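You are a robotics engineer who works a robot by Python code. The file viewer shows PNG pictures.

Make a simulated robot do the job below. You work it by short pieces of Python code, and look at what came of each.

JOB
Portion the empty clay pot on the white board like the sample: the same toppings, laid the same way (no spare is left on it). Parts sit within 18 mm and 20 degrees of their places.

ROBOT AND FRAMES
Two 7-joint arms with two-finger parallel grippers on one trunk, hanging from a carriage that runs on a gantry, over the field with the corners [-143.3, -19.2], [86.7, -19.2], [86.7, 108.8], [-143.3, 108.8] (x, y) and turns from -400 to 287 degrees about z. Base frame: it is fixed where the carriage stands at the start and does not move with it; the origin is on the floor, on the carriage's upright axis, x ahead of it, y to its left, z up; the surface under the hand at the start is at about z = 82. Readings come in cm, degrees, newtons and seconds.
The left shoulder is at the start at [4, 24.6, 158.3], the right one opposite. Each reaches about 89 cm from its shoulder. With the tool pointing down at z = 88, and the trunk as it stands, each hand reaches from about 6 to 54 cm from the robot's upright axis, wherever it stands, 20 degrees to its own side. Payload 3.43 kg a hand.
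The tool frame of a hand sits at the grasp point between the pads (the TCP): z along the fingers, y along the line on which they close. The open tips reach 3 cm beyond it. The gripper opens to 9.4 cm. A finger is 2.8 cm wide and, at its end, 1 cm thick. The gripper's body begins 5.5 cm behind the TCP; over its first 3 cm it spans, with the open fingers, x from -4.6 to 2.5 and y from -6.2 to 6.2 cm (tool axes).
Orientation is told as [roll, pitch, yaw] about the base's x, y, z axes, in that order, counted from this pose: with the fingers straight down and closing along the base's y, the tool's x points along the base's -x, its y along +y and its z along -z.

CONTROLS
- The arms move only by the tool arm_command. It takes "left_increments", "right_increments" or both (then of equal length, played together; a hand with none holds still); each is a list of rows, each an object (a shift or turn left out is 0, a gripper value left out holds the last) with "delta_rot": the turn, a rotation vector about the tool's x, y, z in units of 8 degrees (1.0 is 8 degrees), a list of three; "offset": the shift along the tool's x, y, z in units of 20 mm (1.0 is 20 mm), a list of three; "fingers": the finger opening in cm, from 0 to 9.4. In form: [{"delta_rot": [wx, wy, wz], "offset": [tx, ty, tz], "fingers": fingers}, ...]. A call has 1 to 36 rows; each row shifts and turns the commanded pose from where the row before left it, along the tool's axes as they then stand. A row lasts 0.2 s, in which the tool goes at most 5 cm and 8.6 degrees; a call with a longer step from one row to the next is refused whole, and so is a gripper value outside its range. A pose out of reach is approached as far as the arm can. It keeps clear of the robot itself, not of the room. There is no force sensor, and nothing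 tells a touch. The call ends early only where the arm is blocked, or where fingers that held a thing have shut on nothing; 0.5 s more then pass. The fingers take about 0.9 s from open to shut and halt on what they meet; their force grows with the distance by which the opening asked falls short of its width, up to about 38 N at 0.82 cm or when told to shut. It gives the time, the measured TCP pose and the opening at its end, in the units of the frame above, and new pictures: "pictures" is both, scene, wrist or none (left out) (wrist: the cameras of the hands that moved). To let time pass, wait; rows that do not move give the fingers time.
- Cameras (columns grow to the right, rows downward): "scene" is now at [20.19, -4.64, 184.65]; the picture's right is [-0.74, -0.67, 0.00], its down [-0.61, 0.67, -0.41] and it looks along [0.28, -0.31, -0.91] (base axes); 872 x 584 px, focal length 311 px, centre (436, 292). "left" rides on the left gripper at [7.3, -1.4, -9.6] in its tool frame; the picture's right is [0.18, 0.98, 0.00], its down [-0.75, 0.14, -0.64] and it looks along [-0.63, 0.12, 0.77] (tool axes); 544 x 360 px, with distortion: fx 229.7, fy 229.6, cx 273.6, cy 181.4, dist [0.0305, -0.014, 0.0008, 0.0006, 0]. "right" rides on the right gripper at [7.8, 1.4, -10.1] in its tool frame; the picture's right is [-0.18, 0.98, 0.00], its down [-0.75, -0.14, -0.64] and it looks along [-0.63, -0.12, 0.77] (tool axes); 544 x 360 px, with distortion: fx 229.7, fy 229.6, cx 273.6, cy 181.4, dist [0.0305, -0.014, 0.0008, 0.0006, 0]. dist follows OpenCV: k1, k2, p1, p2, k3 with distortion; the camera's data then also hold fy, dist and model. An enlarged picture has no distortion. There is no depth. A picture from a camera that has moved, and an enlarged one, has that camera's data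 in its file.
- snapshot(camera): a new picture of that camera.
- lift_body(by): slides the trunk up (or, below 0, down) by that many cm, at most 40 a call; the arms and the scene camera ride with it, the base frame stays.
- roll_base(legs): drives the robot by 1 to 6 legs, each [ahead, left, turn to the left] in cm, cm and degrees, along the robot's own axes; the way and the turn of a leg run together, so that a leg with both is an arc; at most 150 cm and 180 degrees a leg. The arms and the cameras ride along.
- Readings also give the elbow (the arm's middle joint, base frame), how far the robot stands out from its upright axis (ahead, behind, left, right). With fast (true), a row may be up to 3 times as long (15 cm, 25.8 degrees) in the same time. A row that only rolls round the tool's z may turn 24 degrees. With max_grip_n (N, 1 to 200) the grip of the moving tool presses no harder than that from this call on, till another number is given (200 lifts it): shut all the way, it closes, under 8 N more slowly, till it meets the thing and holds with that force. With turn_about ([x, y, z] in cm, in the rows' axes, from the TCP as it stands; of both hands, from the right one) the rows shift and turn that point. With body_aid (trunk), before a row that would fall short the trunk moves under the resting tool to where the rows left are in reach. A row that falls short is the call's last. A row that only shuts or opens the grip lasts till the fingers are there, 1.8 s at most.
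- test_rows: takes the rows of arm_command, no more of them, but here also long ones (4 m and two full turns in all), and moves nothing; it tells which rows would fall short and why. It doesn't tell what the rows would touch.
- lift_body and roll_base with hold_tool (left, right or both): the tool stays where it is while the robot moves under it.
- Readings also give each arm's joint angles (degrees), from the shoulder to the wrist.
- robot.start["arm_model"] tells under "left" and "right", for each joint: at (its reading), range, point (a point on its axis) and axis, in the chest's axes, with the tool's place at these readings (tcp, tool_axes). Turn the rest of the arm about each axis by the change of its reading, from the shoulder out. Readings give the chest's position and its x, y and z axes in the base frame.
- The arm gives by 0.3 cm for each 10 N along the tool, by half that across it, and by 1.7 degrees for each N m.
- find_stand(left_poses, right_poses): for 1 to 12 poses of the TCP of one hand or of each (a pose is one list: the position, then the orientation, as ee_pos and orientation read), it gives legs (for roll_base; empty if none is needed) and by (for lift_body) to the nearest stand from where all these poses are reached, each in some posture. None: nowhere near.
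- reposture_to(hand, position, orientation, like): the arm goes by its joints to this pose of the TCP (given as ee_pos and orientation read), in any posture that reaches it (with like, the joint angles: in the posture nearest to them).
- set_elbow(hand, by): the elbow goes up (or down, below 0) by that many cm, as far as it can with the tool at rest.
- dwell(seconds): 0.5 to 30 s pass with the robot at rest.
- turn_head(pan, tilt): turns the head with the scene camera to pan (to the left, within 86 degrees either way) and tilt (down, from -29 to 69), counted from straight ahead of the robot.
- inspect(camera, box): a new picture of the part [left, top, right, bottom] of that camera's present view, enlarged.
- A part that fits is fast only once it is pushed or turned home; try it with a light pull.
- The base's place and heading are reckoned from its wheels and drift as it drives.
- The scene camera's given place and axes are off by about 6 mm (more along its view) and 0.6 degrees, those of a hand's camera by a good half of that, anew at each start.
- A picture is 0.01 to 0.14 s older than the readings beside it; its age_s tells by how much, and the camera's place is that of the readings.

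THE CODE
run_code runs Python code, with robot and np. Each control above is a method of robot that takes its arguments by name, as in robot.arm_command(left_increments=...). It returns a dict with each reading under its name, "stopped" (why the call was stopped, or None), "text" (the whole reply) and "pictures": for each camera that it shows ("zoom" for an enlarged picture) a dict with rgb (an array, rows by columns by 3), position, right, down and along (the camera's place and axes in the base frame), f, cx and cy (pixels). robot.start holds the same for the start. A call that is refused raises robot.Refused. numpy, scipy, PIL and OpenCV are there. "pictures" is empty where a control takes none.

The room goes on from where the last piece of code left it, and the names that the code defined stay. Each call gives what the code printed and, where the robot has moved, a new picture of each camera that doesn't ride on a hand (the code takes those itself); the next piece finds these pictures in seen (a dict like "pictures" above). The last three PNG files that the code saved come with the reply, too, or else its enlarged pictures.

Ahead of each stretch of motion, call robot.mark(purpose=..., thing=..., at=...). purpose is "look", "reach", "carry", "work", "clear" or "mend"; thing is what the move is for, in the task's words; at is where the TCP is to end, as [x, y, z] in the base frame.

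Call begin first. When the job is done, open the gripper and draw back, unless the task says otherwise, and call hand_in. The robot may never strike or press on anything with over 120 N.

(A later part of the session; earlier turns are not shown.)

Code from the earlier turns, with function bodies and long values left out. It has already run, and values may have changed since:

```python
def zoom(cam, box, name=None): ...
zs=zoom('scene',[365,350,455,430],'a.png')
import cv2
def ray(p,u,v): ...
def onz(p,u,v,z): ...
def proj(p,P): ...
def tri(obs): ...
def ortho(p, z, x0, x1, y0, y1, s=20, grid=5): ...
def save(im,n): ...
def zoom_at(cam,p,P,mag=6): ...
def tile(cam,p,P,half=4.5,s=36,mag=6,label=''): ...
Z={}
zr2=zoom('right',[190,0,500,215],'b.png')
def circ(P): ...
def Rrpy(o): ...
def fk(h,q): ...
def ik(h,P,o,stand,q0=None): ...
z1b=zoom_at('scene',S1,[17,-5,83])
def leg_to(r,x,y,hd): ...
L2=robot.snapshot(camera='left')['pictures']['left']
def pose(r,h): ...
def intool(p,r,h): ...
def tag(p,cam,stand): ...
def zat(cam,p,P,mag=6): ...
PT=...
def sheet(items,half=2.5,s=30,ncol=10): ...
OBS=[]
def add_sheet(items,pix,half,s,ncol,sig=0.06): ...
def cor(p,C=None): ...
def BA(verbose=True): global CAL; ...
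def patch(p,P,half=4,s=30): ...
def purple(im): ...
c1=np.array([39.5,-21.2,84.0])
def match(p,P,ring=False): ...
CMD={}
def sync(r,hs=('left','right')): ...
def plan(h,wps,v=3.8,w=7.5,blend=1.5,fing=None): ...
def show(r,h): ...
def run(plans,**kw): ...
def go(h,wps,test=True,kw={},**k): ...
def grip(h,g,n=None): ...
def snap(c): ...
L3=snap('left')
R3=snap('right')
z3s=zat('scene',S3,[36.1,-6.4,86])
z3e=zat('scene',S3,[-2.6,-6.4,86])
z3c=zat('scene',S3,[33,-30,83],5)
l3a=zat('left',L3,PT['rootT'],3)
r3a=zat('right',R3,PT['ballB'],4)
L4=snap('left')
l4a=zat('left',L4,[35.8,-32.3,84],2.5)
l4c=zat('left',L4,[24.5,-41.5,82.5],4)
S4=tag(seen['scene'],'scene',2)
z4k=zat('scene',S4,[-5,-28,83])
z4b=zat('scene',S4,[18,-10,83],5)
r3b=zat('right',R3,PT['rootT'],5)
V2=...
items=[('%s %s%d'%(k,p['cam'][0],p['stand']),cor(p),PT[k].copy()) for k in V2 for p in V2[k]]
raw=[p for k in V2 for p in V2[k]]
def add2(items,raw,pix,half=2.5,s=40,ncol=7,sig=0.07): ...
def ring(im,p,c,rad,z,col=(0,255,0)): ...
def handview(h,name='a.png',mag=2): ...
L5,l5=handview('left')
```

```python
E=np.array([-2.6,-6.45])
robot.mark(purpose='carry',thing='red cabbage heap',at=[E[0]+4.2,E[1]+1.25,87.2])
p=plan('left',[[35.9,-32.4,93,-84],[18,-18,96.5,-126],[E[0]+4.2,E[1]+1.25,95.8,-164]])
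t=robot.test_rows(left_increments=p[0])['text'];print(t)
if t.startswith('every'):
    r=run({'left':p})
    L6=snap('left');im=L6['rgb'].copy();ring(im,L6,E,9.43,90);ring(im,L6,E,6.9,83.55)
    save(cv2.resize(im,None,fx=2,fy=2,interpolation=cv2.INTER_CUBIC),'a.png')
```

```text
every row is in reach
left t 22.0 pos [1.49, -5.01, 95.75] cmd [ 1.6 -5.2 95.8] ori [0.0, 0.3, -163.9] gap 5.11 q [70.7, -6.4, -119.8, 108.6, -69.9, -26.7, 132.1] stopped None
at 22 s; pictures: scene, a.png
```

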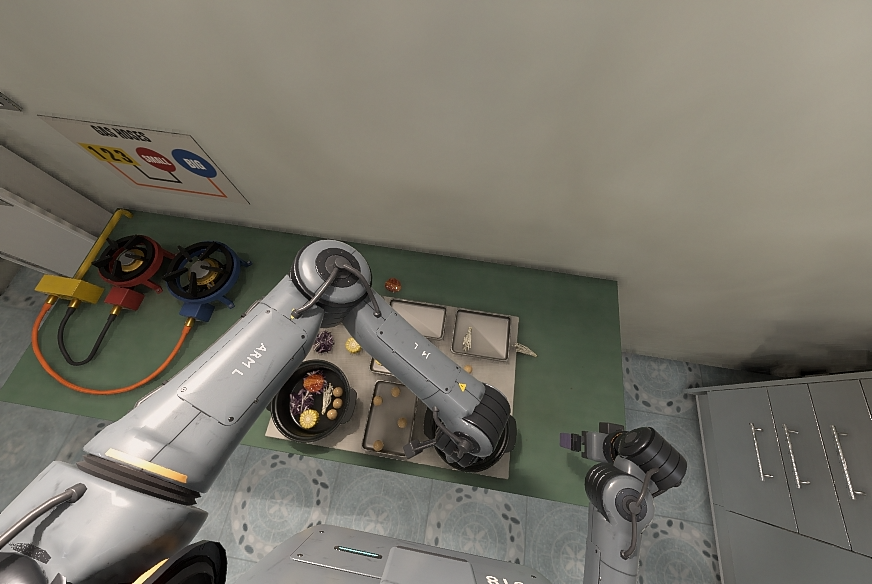

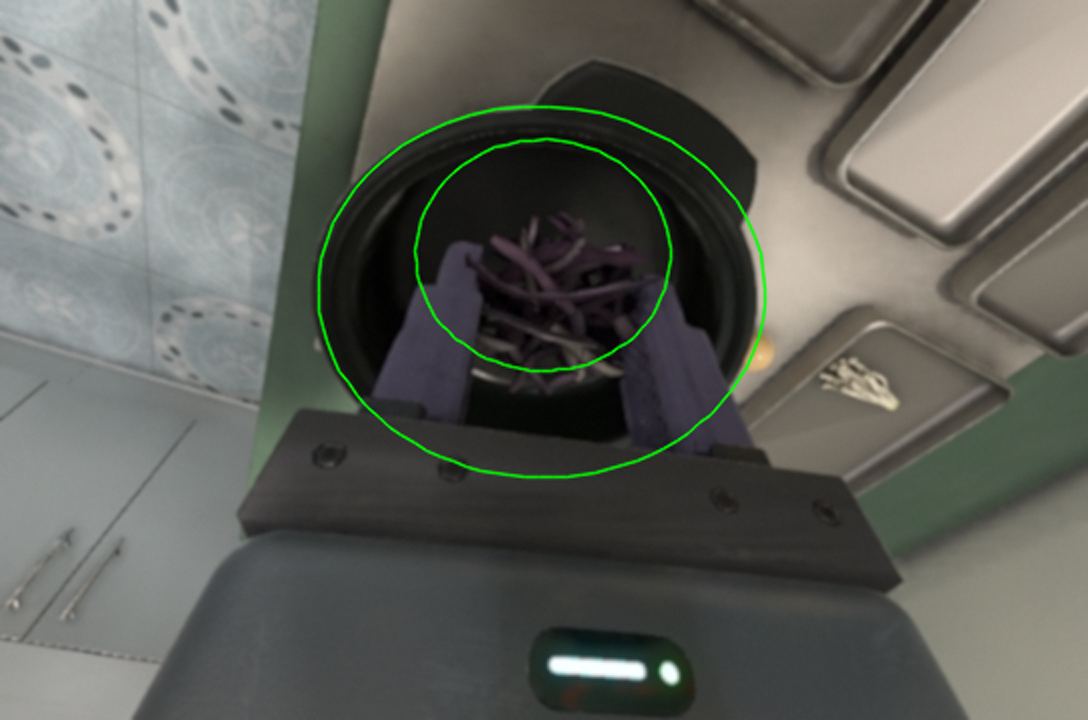

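```python
print(r['text'])
S6=tag(seen['scene'],'scene',2);z6s=zat('scene',S6,[36.1,-6.4,86])
l6=zat('left',L6,[E[0],E[1],88],1.9);l6b=zat('left',L6,[-1,-26,83.5],3)
a=ortho(cor(l6),90,-14.5,9.5,-18.5,5.5,s=30,grid=2);cv2.circle(a,(int((E[0]+14.5)*30),int((5.5-E[1])*30)),int(9.43*30),(0,255,0),1)
b=ortho(cor(z3e),90,-14.5,9.5,-18.5,5.5,s=30,grid=2);cv2.circle(b,(int((E[0]+14.5)*30),int((5.5-E[1])*30)),int(9.43*30),(0,255,0),1)
save((255*(np.hstack([a,b])/255.)**0.7).astype(np.uint8),'a.png')
save(sheet([('root',cor(l6b),PT['rootT']),('ball',cor(l6b),PT['ballB'])],ncol=2,s=50),'b.png')
save(ortho(cor(z6s),84.6,24.1,48.1,-18.4,5.6,s=32,grid=2),'c.png')
pt=intool(L6,r,'left');print(pt['position'],np.round(pt['right'],4).tolist(),np.round(pt['along'],4).tolist())
```

```text
t: 22.0
left_ee_pos: [1.49, -5.01, 95.75]
left_orientation: [0.0, 0.3, -163.9]
left_finger_gap: 5.11
left_joint angles: [70.7, -6.4, -119.8, 108.6, -69.9, -26.7, 132.1]
left_elbow: [23.31, -21.33, 132.28]
right_ee_pos: [-28.0, -6.77, 97.3]
right_orientation: [0.1, 0.0, -90.8]
right_finger_gap: 9.38
right_joint angles: [-35.4, -0.9, 8.4, 132.0, 31.1, -98.0, -38.3]
right_elbow: [-19.08, 27.31, 115.14]
left joints allow a turn about the tool's z of: [310.0, -40.0]
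trunk travel left (down, up): [-59.6, 18.5]
robot x, y, heading: [5.62, 13.89, -90.7]
stands out: [42.8, 20.0, 30.9, 39.2]
chest position: [5.17, 14.11, 144.4]
chest axes: [[-0.0148, -0.9999, 0.0], [0.9999, -0.0148, -0.0001], [0.0001, 0.0, 1.0]]
head pan, tilt: [10.1, 68.7]
[ 7.25 -1.41 -9.54] [0.181, 0.9835, -0.0004] [-0.6324, 0.1166, 0.7658]
at 22 s; pictures: a.png, b.png, c.png
```

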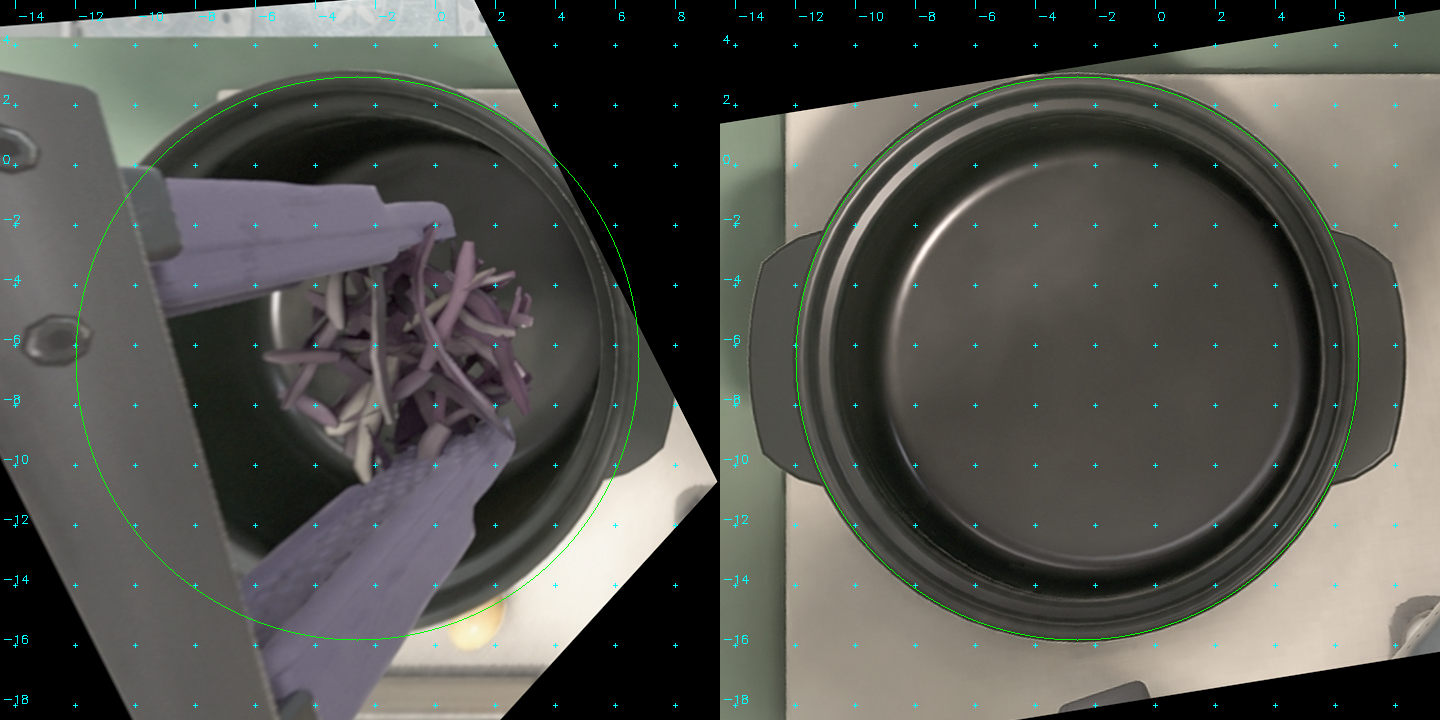

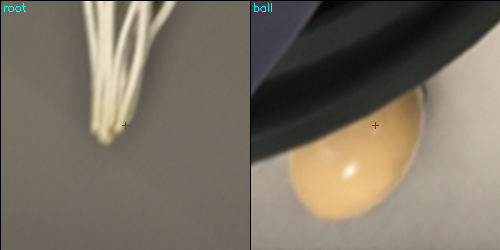

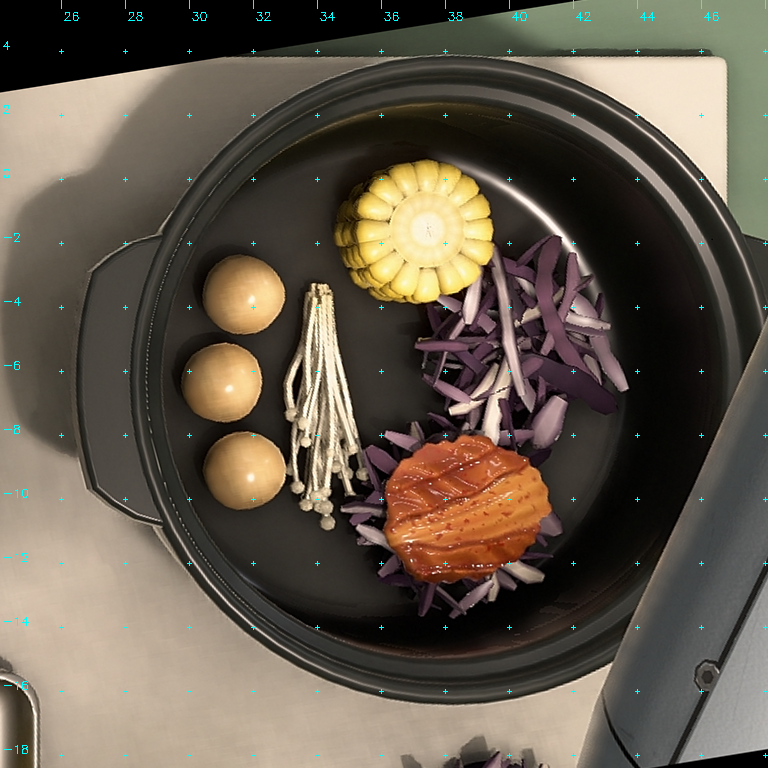

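```python
p=plan('left',[[1.55,-5.15,87.25,-164]],v=3)
t=robot.test_rows(left_increments=p[0])['text'];print(t)
r=run({'left':p})
L7,l7=handview('left','a.png')
robot.mark(purpose='clear',thing='red cabbage heap',at=[1.55,-5.15,96])
r=grip('left',5.9)
L8,l8=handview('left','b.png')
```

```text
every row is in reach
left t 23.3 pos [1.55, -4.86, 87.32] cmd [ 1.55 -5.15 87.25] ori [-0.1, 0.2, -163.9] gap 5.11 q [61.7, -6.1, -126.3, 95.2, -59.6, -30.8, 118.9] stopped None
left t 24.0 pos [1.53, -4.9, 87.32] cmd [ 1.55 -5.15 87.25] ori [0.0, 0.2, -163.9] gap 5.94 q [61.7, -6.1, -126.4, 95.2, -59.6, -30.8, 118.9] stopped None
at 24 s; pictures: scene, a.png, b.png
```

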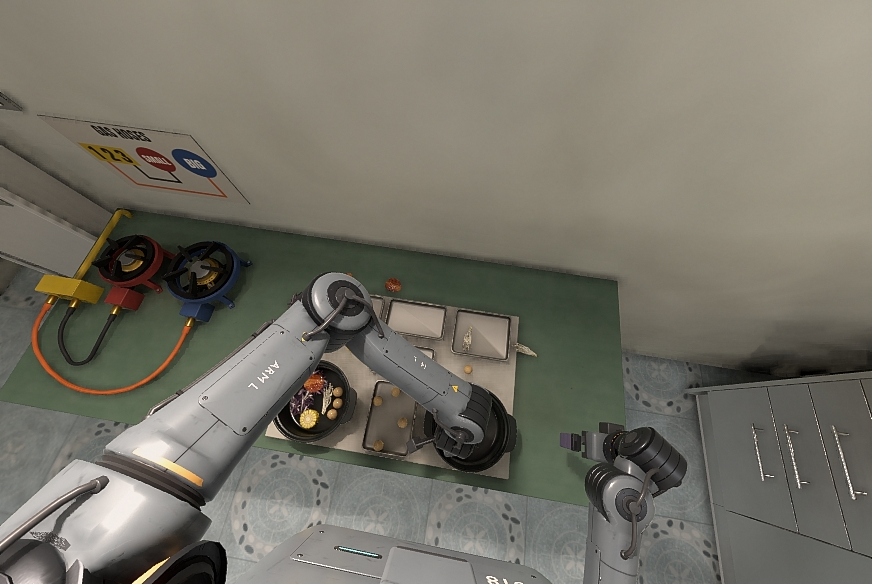

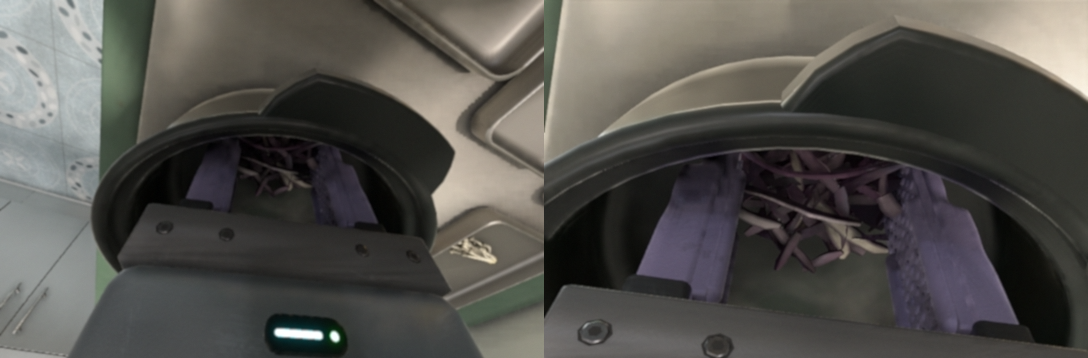

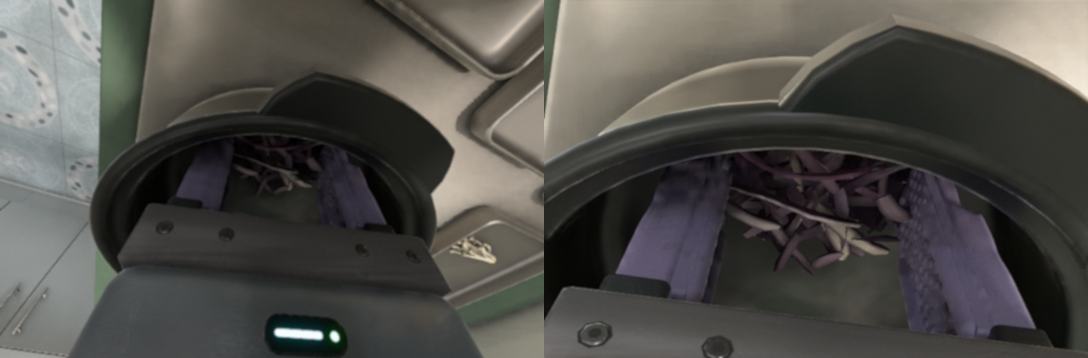

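```python
for z,u,v in ((l5,788-544,275),(l7,778-544,270),(l8,776-544,271)): print(((u-z['cx'])/z['f']*14,(v-z['cy'])/z['f']*14))
ref=patch(Z['cab1'],c1)
robot.mark(purpose='reach',thing='red cabbage heap on the board',at=[39.5,-21.35,86.2])
p=plan('left',[[1.55,-5.15,97.5,-164],[39.5,-21.35,96,-158]],fing=(94,6.8),blend=1.3)
t=robot.test_rows(left_increments=p[0])['text'];print(t)
if t.startswith('every'):
    r=run({'left':p})
    L9=snap('left');l9=zat('left',L9,[39.5,-20,85],1.8);S9=snap('scene');z9e=zat('scene',S9,[*E,86])
    def fingers(im,p,pos,yaw,gap,col=(0,255,0)):
        R=Rrpy([0,0,yaw])
        for s in (-1,1):
            P=np.array([[x,s*(gap/2+y),3] for x,y in((-1.4,0),(1.4,0),(1.4,1),(-1.4,1))])@R.T+pos
            cv2.polylines(im,[proj(cor(p),P).round().astype(np.int32)],True,col,1,cv2.LINE_AA)
    im=l9['rgb'].copy();fingers(im,l9,[39.5,-21.35,86.2],-158,6.8);ring(im,l9,[36.15,-6.45],9.45,90);ring(im,l9,[39.5,-21.35],2.55,83.6)
    save(cv2.resize(im,None,fx=2,fy=2,interpolation=cv2.INTER_CUBIC),'a.png')
    SC=np.array([36.17,-6.45])
    def compare(ze_,name='b.png',z=84.6):
        a=ortho(cor(ze_),z,E[0]-11,E[0]+11,E[1]-11,E[1]+11,s=30,grid=0)[:660,:660].copy();b=ortho(cor(z6s),z,SC[0]-11,SC[0]+11,SC[1]-11,SC[1]+11,s=30,grid=0)[:660,:660].copy()
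        for im in (a,b):
            for gx in range(-8,9,2):
                for gy in range(-8,9,2): cv2.drawMarker(im,(330+gx*30,330+gy*30),(0,255,255) if gx or gy else (255,0,0),cv2.MARKER_CROSS,5,1)
        save(np.hstack([a,b]),name)
    compare(z9e)
    print(match(l9,[39.5,-21.35,84.0]),match(z9e,[1.6,-5.2,85.1]),match(z6s,[40.4,-5.2,85.1]))
```

```text
(-0.9538528515454946, 0.8441445363517629)
(-1.020896821941663, 0.8715716151501958)
(-1.0818458859381803, 0.8441445363517629)
every row is in reach
left t 27.7 pos [39.5, -21.33, 95.9] cmd [ 39.5  -21.35  96.  ] ori [-0.4, 0.0, -158.5] gap 6.85 q [80.7, 62.0, -122.4, 110.2, -52.6, -16.8, 66.0] stopped None
[(0.58, 0, 39.0, -21.25), (0.56, -2, 39.0, -21.22)] [(0.84, -166, 1.83, -5.07), (0.81, -168, 1.87, -5.07)] [(0.58, -166, 40.47, -5.13), (0.56, -164, 40.47, -5.1)]
at 28 s; pictures: scene, a.png, b.png
```

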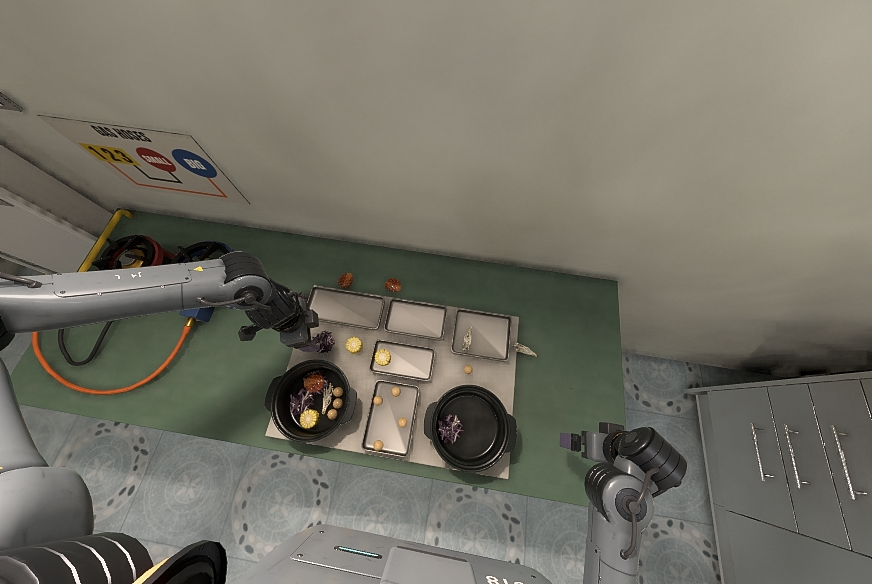

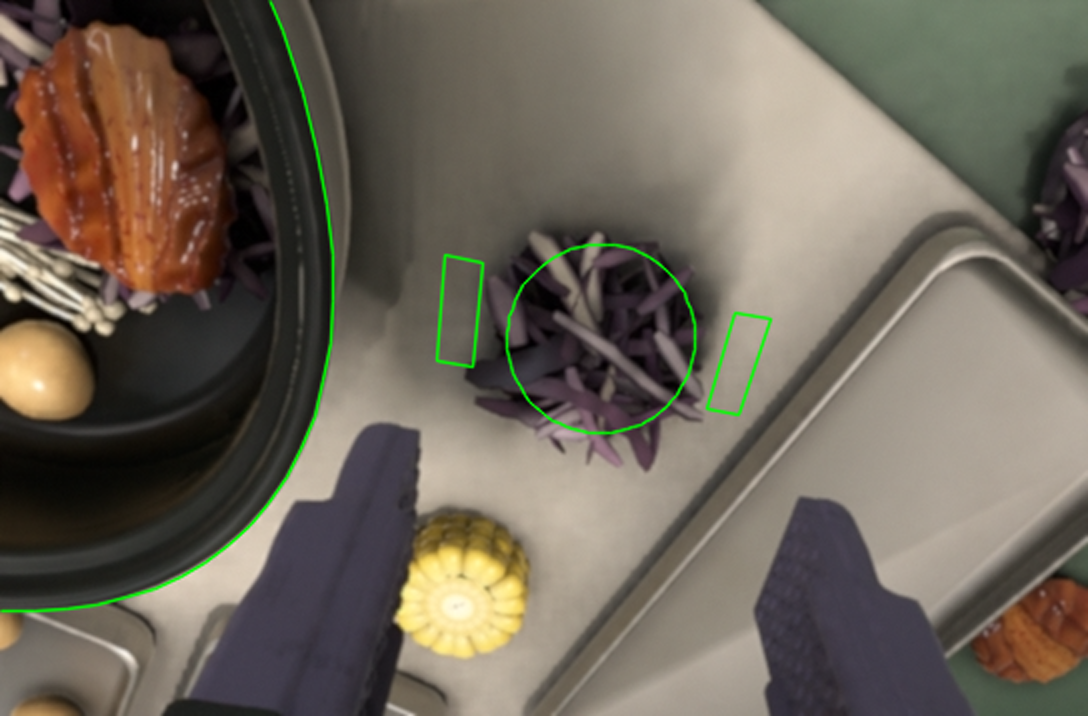

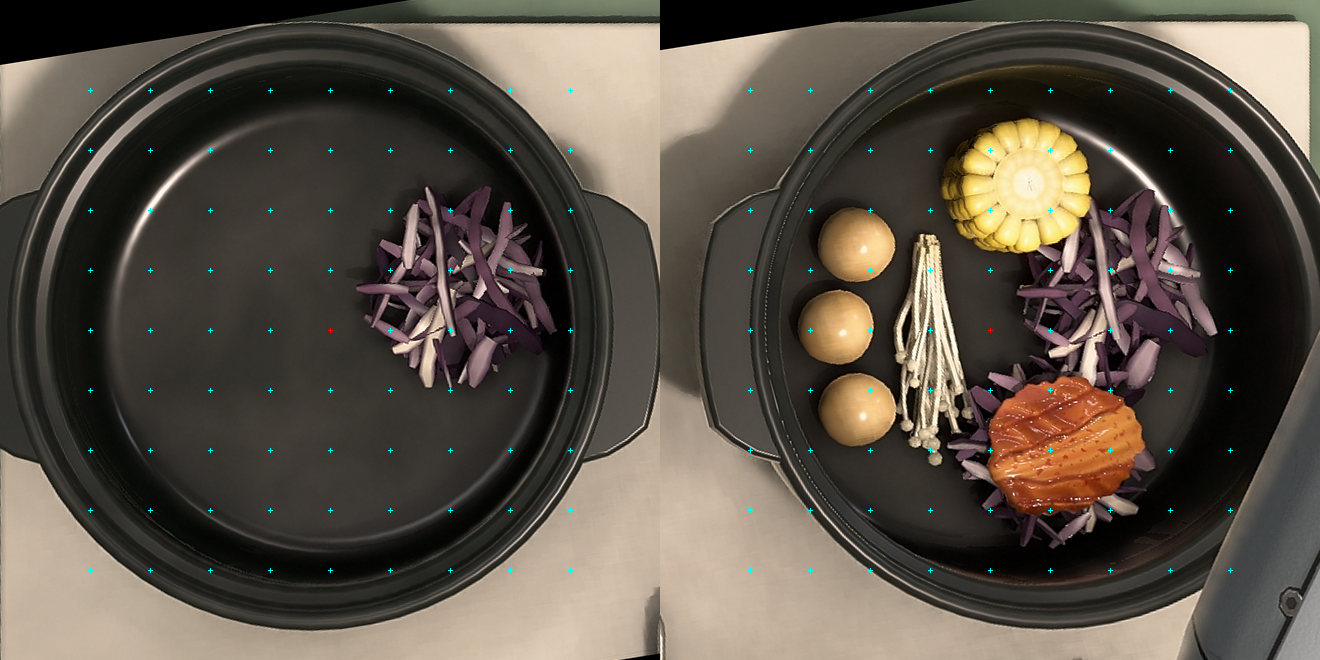

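```python
print(r['left_elbow'])
r=go('left',[[39.25,-21.4,86.05,-158]],v=3)
r=grip('left',0,7)
L10,l10=handview('left')
robot.mark(purpose='carry',thing='second red cabbage heap',at=[E[0]+1.9,E[1]-3.95,87.3])
p=plan('left',[[39.25,-21.4,96.5,-158],[E[0]+1.8,E[1]-3.9,96,-252]],blend=1.3)
print(robot.test_rows(left_increments=p[0])['text']);print(p[3][:6])
```

```text
[58.43, -8.5, 139.97]
left t 29.3 pos [39.21, -21.42, 86.09] cmd [ 39.25 -21.4   86.05] ori [-0.1, 0.2, -158.4] gap 6.82 q [68.7, 52.5, -124.3, 95.1, -39.4, -16.7, 61.4] stopped None
left t 31.0 pos [39.15, -21.55, 86.17] cmd [ 39.25 -21.4   86.05] ori [0.0, 0.0, -158.0] gap 4.92 q [68.6, 52.6, -124.2, 95.1, -39.4, -16.7, 61.5] stopped None
every row is in reach
[[  39.25  -21.4    87.5  -158.  ]
 [  39.25  -21.4    90.41 -158.  ]
 [  39.24  -21.4    94.02 -158.03]
 [  38.16  -21.1    96.36 -160.56]
 [  35.22  -20.29   96.45 -167.46]
 [  32.17  -19.45   96.41 -174.63]]
at 31 s; pictures: scene, a.png
```

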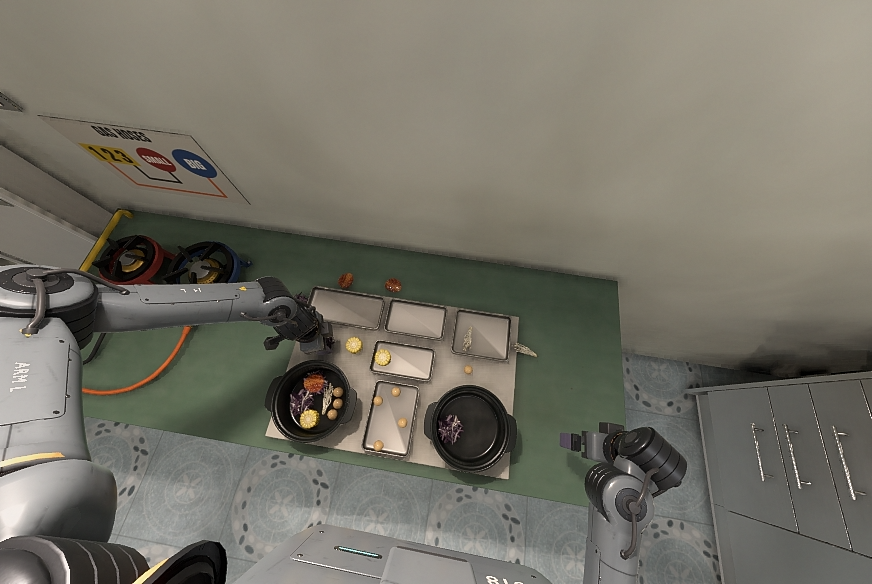

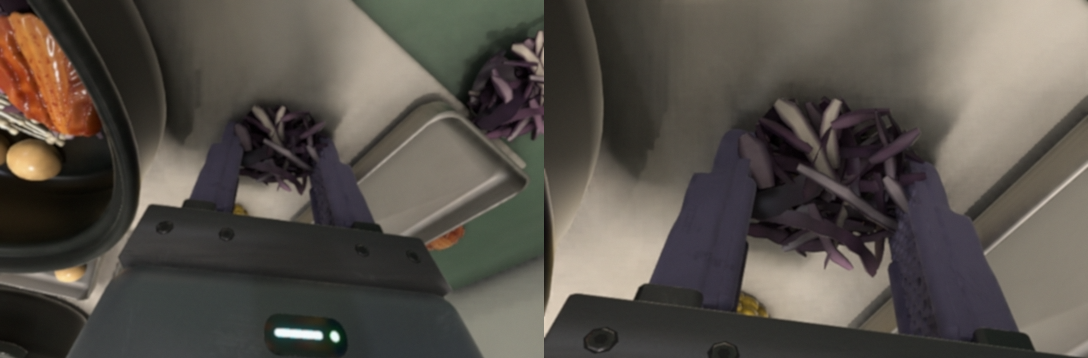

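```python
print(match(l10,[39.2,-21.45,84.3]))
r=run({'left':p})
L11=snap('left');l11=zat('left',L11,[E[0]+1,E[1]-2,88],1.8)
print(match(l11,[E[0]+1.8,E[1]-3.9,94.2]))
im=l11['rgb'].copy();ring(im,l11,E,9.43,90);ring(im,l11,E,6.9,83.55);ring(im,l11,[1.83,-5.07],2.6,85,(255,255,0));fingers(im,l11,[E[0]+1.8,E[1]-3.9,87.3],-252,5.7)
save(cv2.resize(im,None,fx=2,fy=2,interpolation=cv2.INTER_CUBIC),'a.png')
def rimview(p,name='b.png'):
    a=ortho(cor(p),90,E[0]-12,E[0]+12,E[1]-12,E[1]+12,s=30,grid=0);cv2.circle(a,(360,360),int(9.43*30),(0,255,0),1);save((255*(a/255.)**0.7).astype(np.uint8),name)
rimview(l11)
```

```text
[(0.56, 0, 39.27, -21.45), (0.56, -2, 39.23, -21.45)]
left t 35.1 pos [-0.85, -10.07, 95.93] cmd [ -0.8  -10.35  96.  ] ori [-0.1, 0.0, 107.9] gap 4.9 q [75.0, -7.4, -119.2, 101.4, -66.2, -19.8, 37.3] stopped None
[(0.66, -94, np.float64(-0.87), np.float64(-10.22)), (0.64, -92, np.float64(-0.9), np.float64(-10.22))]
at 35 s; pictures: scene, a.png, b.png
```

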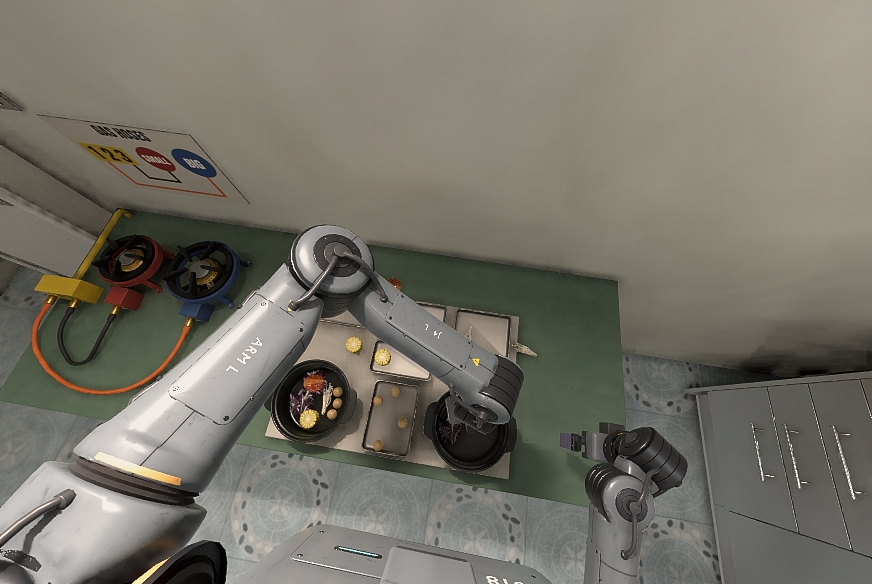

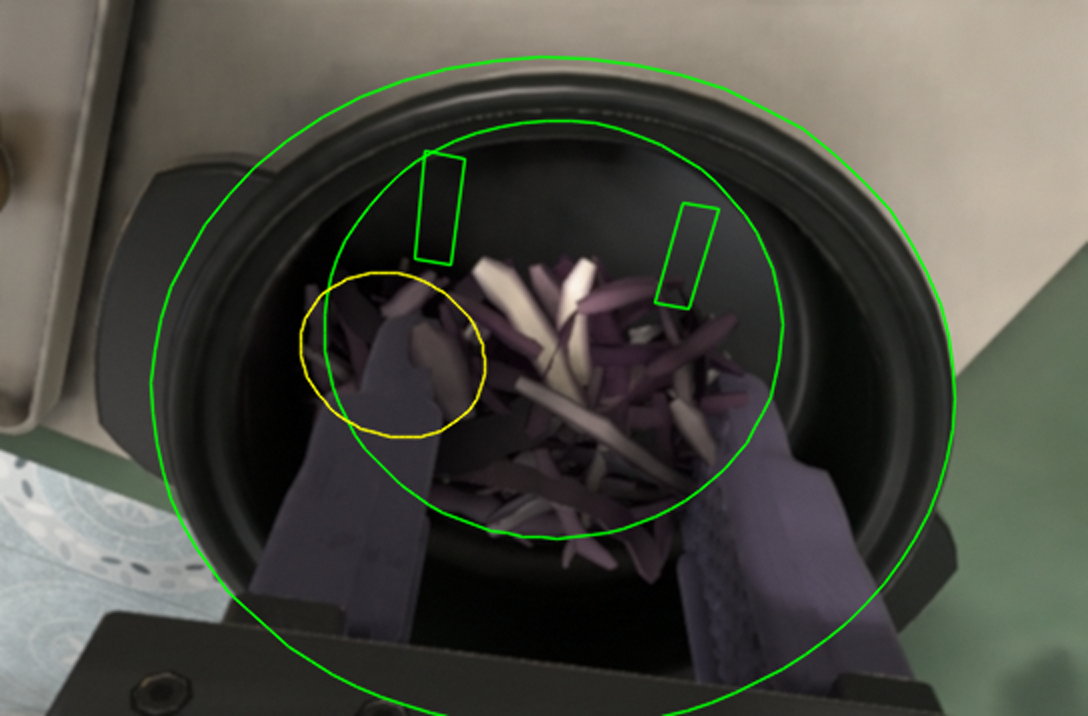

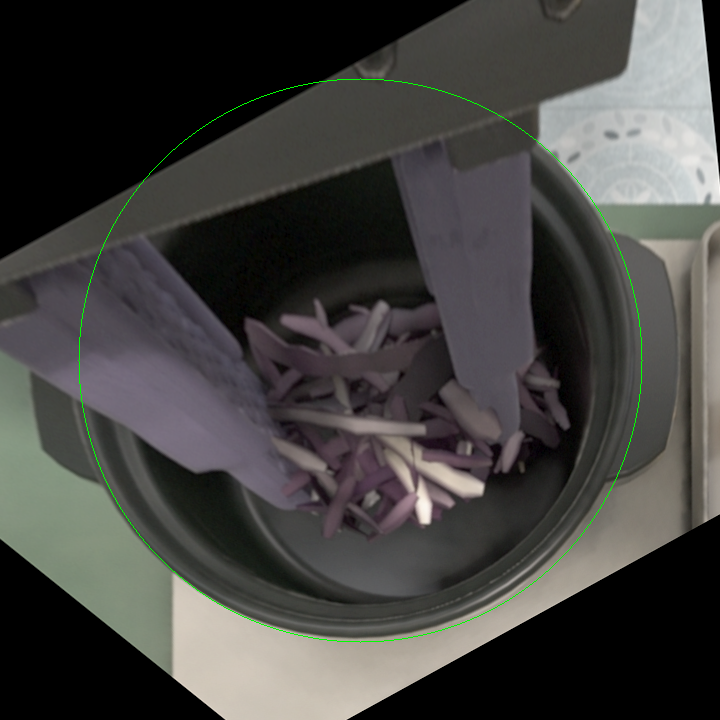

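```python
r=go('left',[[-0.85,-10.45,87.2,-252]],v=3)
L12,l12=handview('left','a.png')
robot.mark(purpose='clear',thing='second red cabbage heap',at=[-0.85,-10.45,96])
r=grip('left',5.65)
L13,l13=handview('left','b.png')
# kimchi outline and turn
def kmask(im):
    f=im.astype(float);m=((f[...,0]>1.3*f[...,1])&(f[...,0]>1.5*f[...,2])).astype(np.uint8)
    m=cv2.morphologyEx(m,cv2.MORPH_CLOSE,np.ones((7,7),np.uint8));c=max(cv2.findContours(m,cv2.RETR_EXTERNAL,cv2.CHAIN_APPROX_NONE)[0],key=cv2.contourArea);return c
def kim(p,P):
    im=patch(p,P,4,40).copy();c=kmask(im);M=cv2.moments(c);cx,cy=M['m10']/M['m00'],M['m01']/M['m00'];e=cv2.fitEllipse(c)
    print('kim',round(P[0]+(cx-160)/40,2),round(P[1]-(cy-160)/40,2),'axes',np.array(e[1])/40,'ang',round(90-e[2],1));return im
save(np.hstack([kim(z6s,[38.1,-10.3,86.1]),kim(z3c,[24.3,-41.6,82.5]),kim(Z['m1R'],[24.3,-41.6,82.5]),kim(L5,[24.3,-41.6,82.5])]),'c.png')
```

```text
left t 36.5 pos [-1.15, -10.34, 87.13] cmd [ -0.85 -10.45  87.2 ] ori [-0.1, 0.0, 108.0] gap 4.9 q [64.0, -8.1, -124.2, 86.4, -58.4, -23.9, 24.5] stopped None
left t 37.1 pos [-1.14, -10.33, 87.13] cmd [ -0.85 -10.45  87.2 ] ori [-0.1, 0.0, 108.0] gap 5.71 q [64.0, -8.1, -124.3, 86.4, -58.4, -23.9, 24.5] stopped None
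kim 38.21 -10.98 axes [6.35 7.96] ang -53.0
kim 24.25 -41.7 axes [4.38 5.15] ang -19.2
kim 24.3 -41.71 axes [4.36 5.15] ang -18.6
kim 24.67 -41.22 axes [4.43 4.95] ang -14.4
at 37 s; pictures: scene, a.png, b.png, c.png
```

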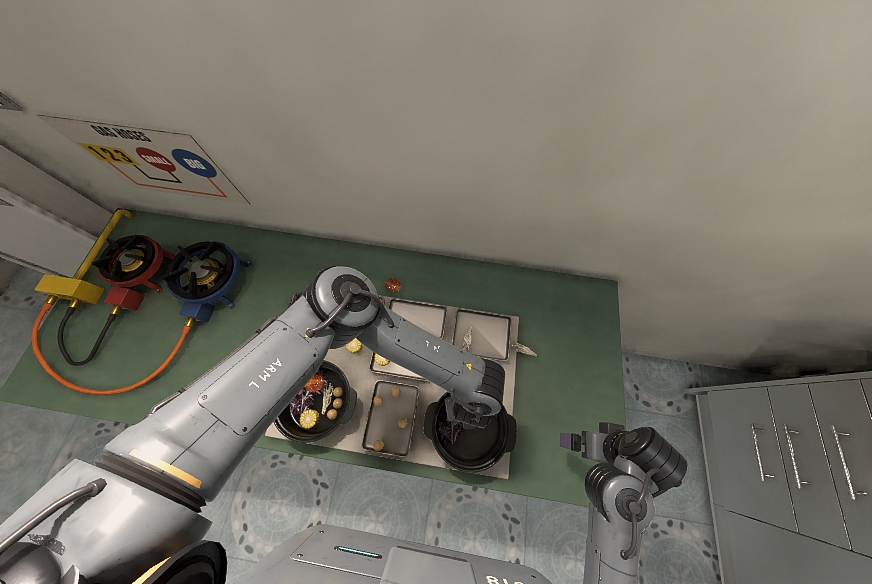

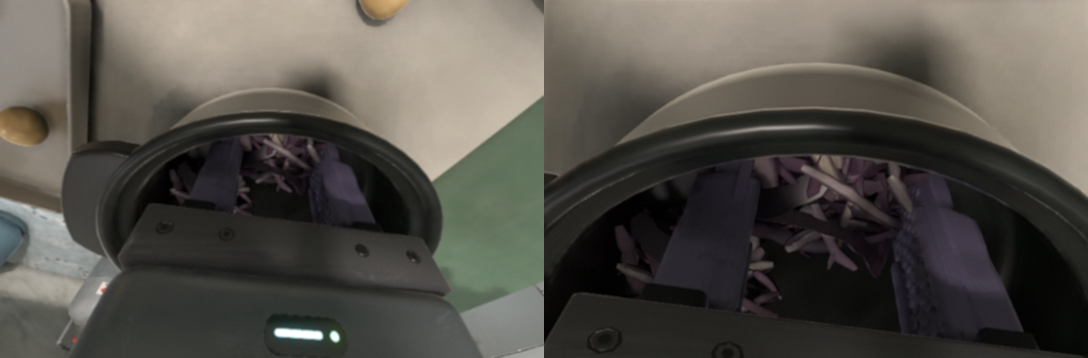

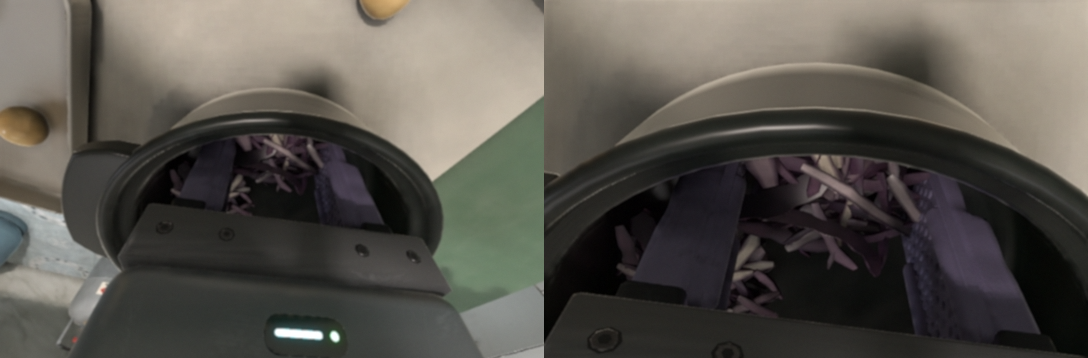

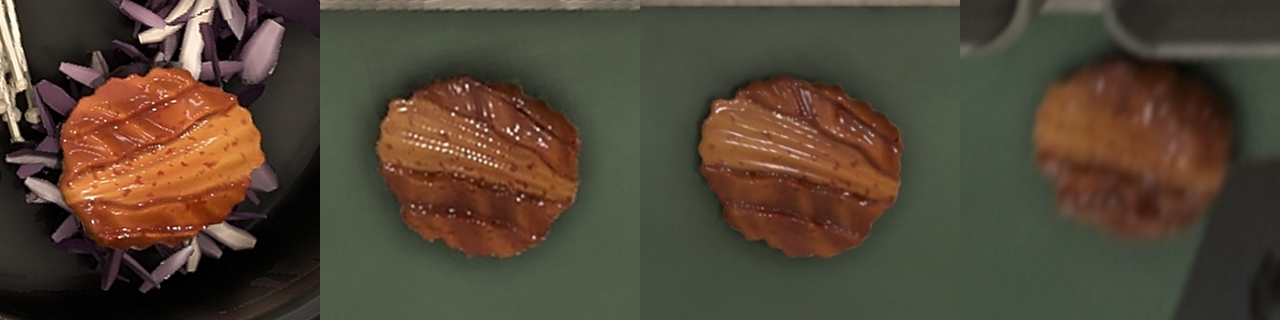

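```python
robot.mark(purpose='reach',thing='red kimchi leaf',at=[24.27,-41.7,85.1])
p=plan('left',[[-0.85,-10.45,97.5,-252],[12,-26.5,96,-178],[24.27,-41.7,91,-108.5]],fing=(94,6.8),blend=1.3,w=8.0)
t=robot.test_rows(left_increments=p[0])['text'];print(t,len(p[0]))
if t.startswith('every'):
    r=run({'left':p});print(r['left_elbow'])
    L14=snap('left');l14=zat('left',L14,[24.27,-40.7,82.3],3);S14=snap('scene');z14e=zat('scene',S14,[*E,86])
    im=l14['rgb'].copy();fingers(im,l14,[24.27,-41.7,85.1],-108.5,6.8)
    save(cv2.resize(im,None,fx=2,fy=2,interpolation=cv2.INTER_CUBIC),'a.png');compare(z14e)
    print(match(z14e,[-0.8,-10.4,85.1]))
    save(np.hstack([kim(l14,[24.3,-41.6,82.3]),kim(z3c,[24.3,-41.6,82.3]),kim(l4c,[24.3,-41.6,82.3]),kim(L5,[24.3,-41.6,82.3])]),'c.png')
```

```text
every row is in reach 23
left t 42.2 pos [23.96, -41.71, 90.95] cmd [ 24.27 -41.7   91.  ] ori [-0.2, 0.4, -108.6] gap 6.78 q [65.1, 19.6, -95.7, 51.9, -64.7, -9.5, 103.5] stopped None
[37.69, -20.34, 130.07]
[(0.84, -94, -0.8, -10.83), (0.79, -92, -0.83, -10.83)]
kim 24.36 -41.76 axes [4.32 5.08] ang -18.5
kim 24.29 -41.78 axes [4.39 5.17] ang -19.2
kim 24.24 -41.53 axes [4.34 4.47] ang 55.9
kim 24.55 -41.45 axes [4.49 5.02] ang -14.7
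at 42 s; pictures: scene, a.png, b.png, c.png
```

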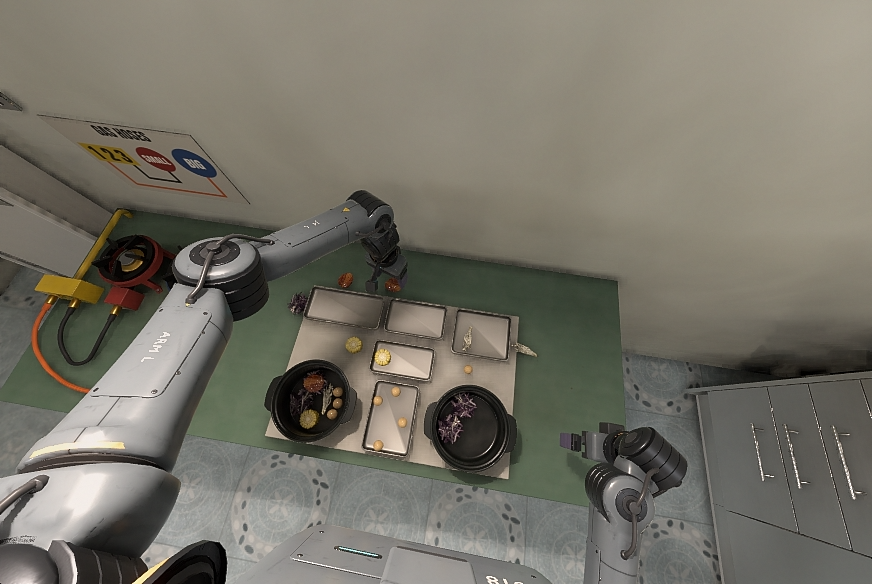

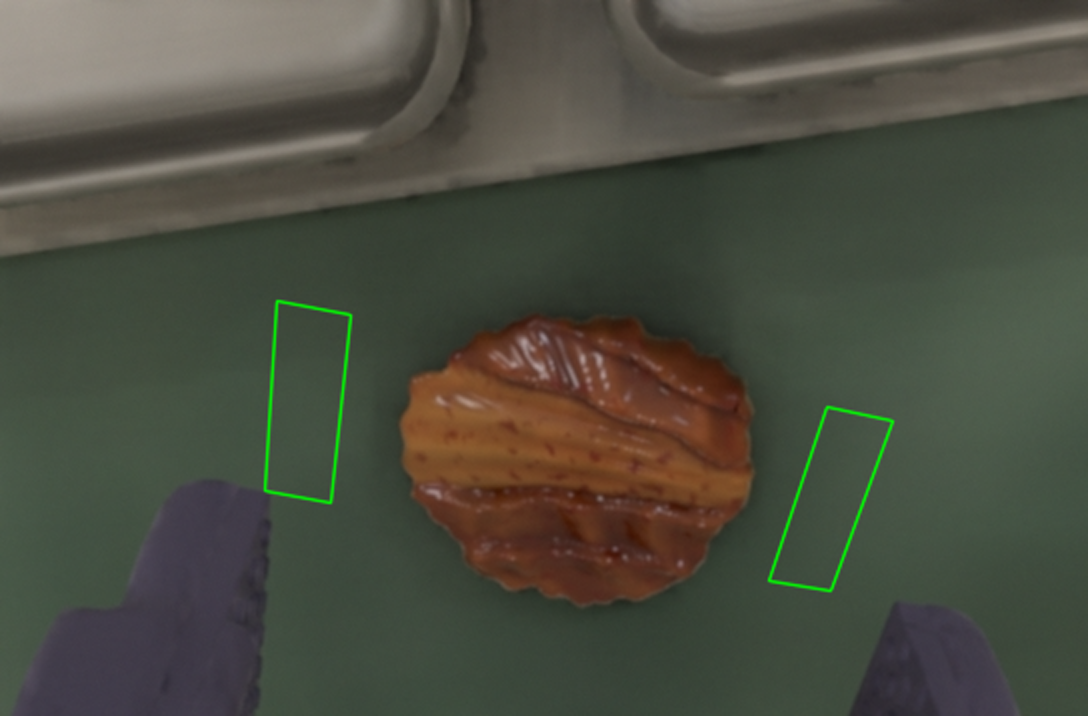

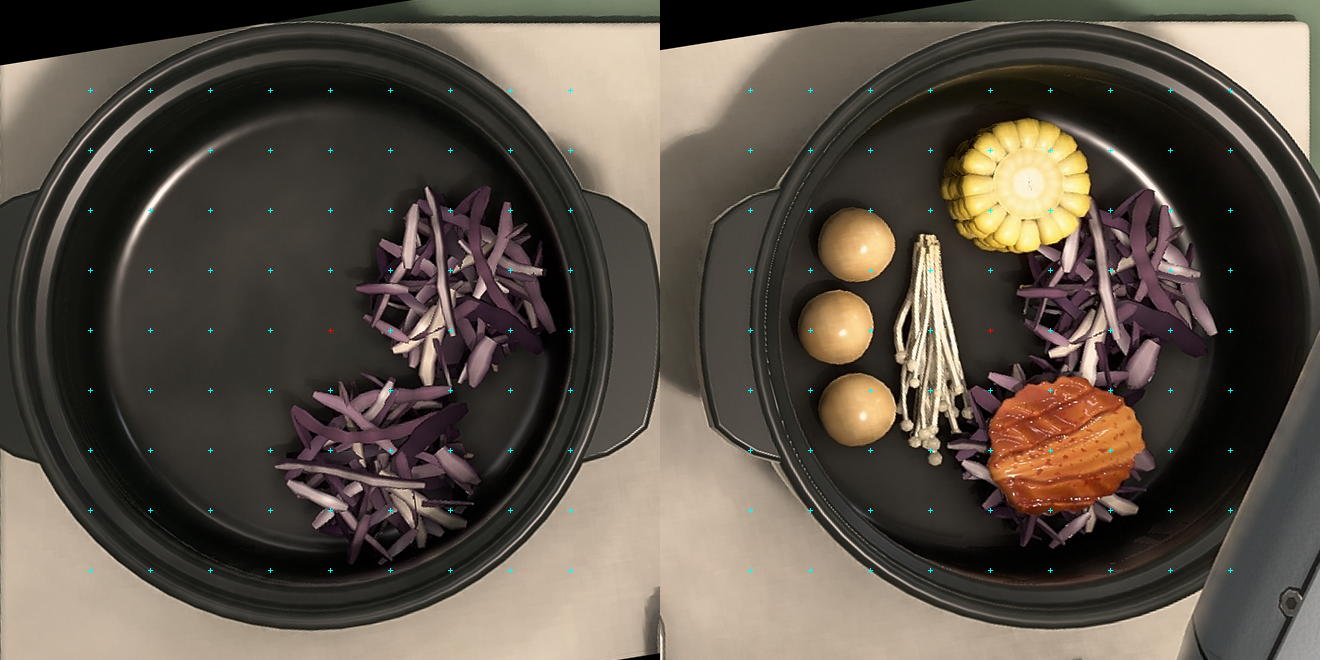

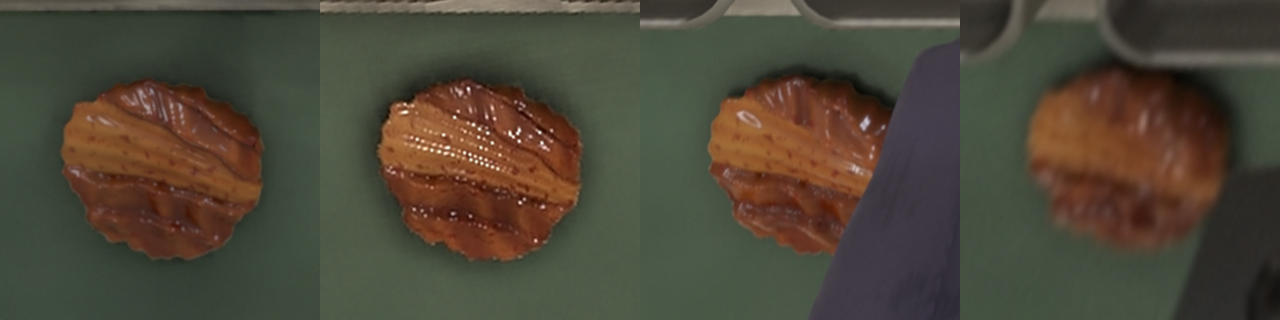

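```python
def sweep(pa,pb,P,zs_,half=2.0,blur=2):
    out=[]
    oa=np.array(cor(pa)['position'])
    for z in zs_:
        Q=oa+(np.array(P)-oa)*(z-oa[2])/(P[2]-oa[2])
        a=cv2.GaussianBlur(cv2.cvtColor(patch(pa,Q,half),cv2.COLOR_RGB2GRAY).astype(np.float32),(0,0),blur)
        b=cv2.GaussianBlur(cv2.cvtColor(patch(pb,Q,half+1),cv2.COLOR_RGB2GRAY).astype(np.float32),(0,0),blur)
        _,v,_,l=cv2.minMaxLoc(cv2.matchTemplate(b,a,cv2.TM_CCOEFF_NORMED));out.append((z,round(v,2),round((l[0]-30)/30,2),round(-(l[1]-30)/30,2)))
    return out
for n,q in (('L4',L4),('L5',L5),('L10',L10),('L9',L9)): print('cab3',n,cor(q)['position'],sweep(Z['cab3'],q,[50.2,-31.3,83.5],[82.8,83.2,83.6,84.0]))
for n,q in (('l4a',l4a),('L3',L3),('l5',l5)): print('cab2',n,cor(q)['position'],sweep(Z['cab2'],q,[35.85,-32.3,84.4],[84,84.4,84.8]))
for n,q in (('l9',l9),('L2',L2)): print('cab1',n,cor(q)['position'],sweep(Z['cab1'],q,[39.45,-21.3,84],[83.6,84,84.4,84.8]))
R14=snap('right');e=zat('right',R14,[-14,-27,82],6)
im=e['rgb'].copy()
for z,c in ((82.4,(0,255,0)),(81.8,(255,0,0))):
    for y in (-20,-23,-33,-37.7):
        u,v=proj(cor(e),[-13.95,y,z]);cv2.circle(im,(int(round(u)),int(round(v))),1,c,-1)
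save(cv2.resize(im,None,fx=2,fy=2,interpolation=cv2.INTER_CUBIC),'a.png');print(cor(e)['position'],e['f'])
e2=zat('left',L14,[39,-41.2,82.1],5);save(cv2.resize(e2['rgb'],None,fx=2,fy=2,interpolation=cv2.INTER_CUBIC),'b.png')
print('m2',sweep(Z['m2S'],e2,[39,-41.2,82.1],[81.7,82,82.3,82.6],half=2.8))
print('m1',sweep(z3c,l4c,[23.3,-41.5,82.1],[81.7,82,82.3,82.6],half=1.8))
print('m1',sweep(l14,l4c,[23.3,-41.5,82.1],[81.7,82,82.3,82.6],half=1.8))
print('m1',sweep(z3c,l14,[24.3,-41.7,82.1],[81.7,82,82.3,82.6],half=1.8))
```

```text
cab3 L4 [ 33.13 -24.3  104.39] [(82.8, 0.61, 0.53, 0.03), (83.2, 0.6, 0.33, 0.07), (83.6, 0.59, 0.1, 0.1), (84.0, 0.58, -0.1, 0.13)]
cab3 L5 [ 33.35 -24.45  96.95] [(82.8, 0.3, 1.0, 0.73), (83.2, 0.35, 0.77, 0.77), (83.6, 0.34, 0.43, 1.0), (84.0, 0.32, 0.07, 1.0)]
cab3 L10 [ 46.04 -16.78  96.55] [(82.8, 0.39, -0.03, 0.1), (83.2, 0.38, -0.03, 0.47), (83.6, 0.38, -0.03, 0.8), (84.0, 0.36, -0.07, 1.0)]
cab3 L9 [ 46.2  -16.75 106.23] [(82.8, 0.79, -0.33, -0.27), (83.2, 0.82, -0.27, -0.1), (83.6, 0.83, -0.23, 0.03), (84.0, 0.84, -0.2, 0.17)]
cab2 l4a [ 33.13 -24.3  104.39] [(84, 0.87, 0.1, -0.07), (84.4, 0.88, 0.1, -0.03), (84.8, 0.88, 0.1, 0.03)]
cab2 L3 [  0.21 -17.06 108.  ] [(84, 0.68, 0.93, -0.17), (84.4, 0.69, 0.43, -0.03), (84.8, 0.69, -0.13, 0.13)]
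cab2 l5 [ 33.35 -24.45  96.95] [(84, 0.67, 0.3, -0.3), (84.4, 0.7, 0.3, -0.17), (84.8, 0.72, 0.27, 0.0)]
cab1 l9 [ 46.2  -16.75 106.23] [(83.6, 0.63, -0.67, 0.07), (84, 0.63, -0.47, 0.1), (84.4, 0.62, -0.27, 0.1), (84.8, 0.62, -0.07, 0.13)]
cab1 L2 [  0.28 -17.01 121.96] [(83.6, 0.61, 0.73, 0.17), (84, 0.61, 0.37, 0.13), (84.4, 0.61, 0.03, 0.1), (84.8, 0.61, -0.33, 0.07)]
[-26.57   0.71 107.12] 1375.8
m2 [(81.7, 0.59, 0.47, 0.23), (82, 0.57, 0.3, 0.3), (82.3, 0.55, 0.13, 0.37), (82.6, 0.54, 0.0, 0.5)]
m1 [(81.7, 0.86, -0.27, -0.2), (82, 0.86, -0.07, -0.1), (82.3, 0.85, 0.13, 0.0), (82.6, 0.85, 0.33, 0.13)]
m1 [(81.7, 0.83, -0.13, -0.2), (82, 0.84, -0.03, -0.1), (82.3, 0.84, 0.1, 0.0), (82.6, 0.84, 0.2, 0.1)]
m1 [(81.7, 0.86, -0.17, 0.0), (82, 0.86, -0.1, 0.0), (82.3, 0.86, 0.0, 0.0), (82.6, 0.86, 0.03, 0.03)]
at 42 s; pictures: a.png, b.png
```

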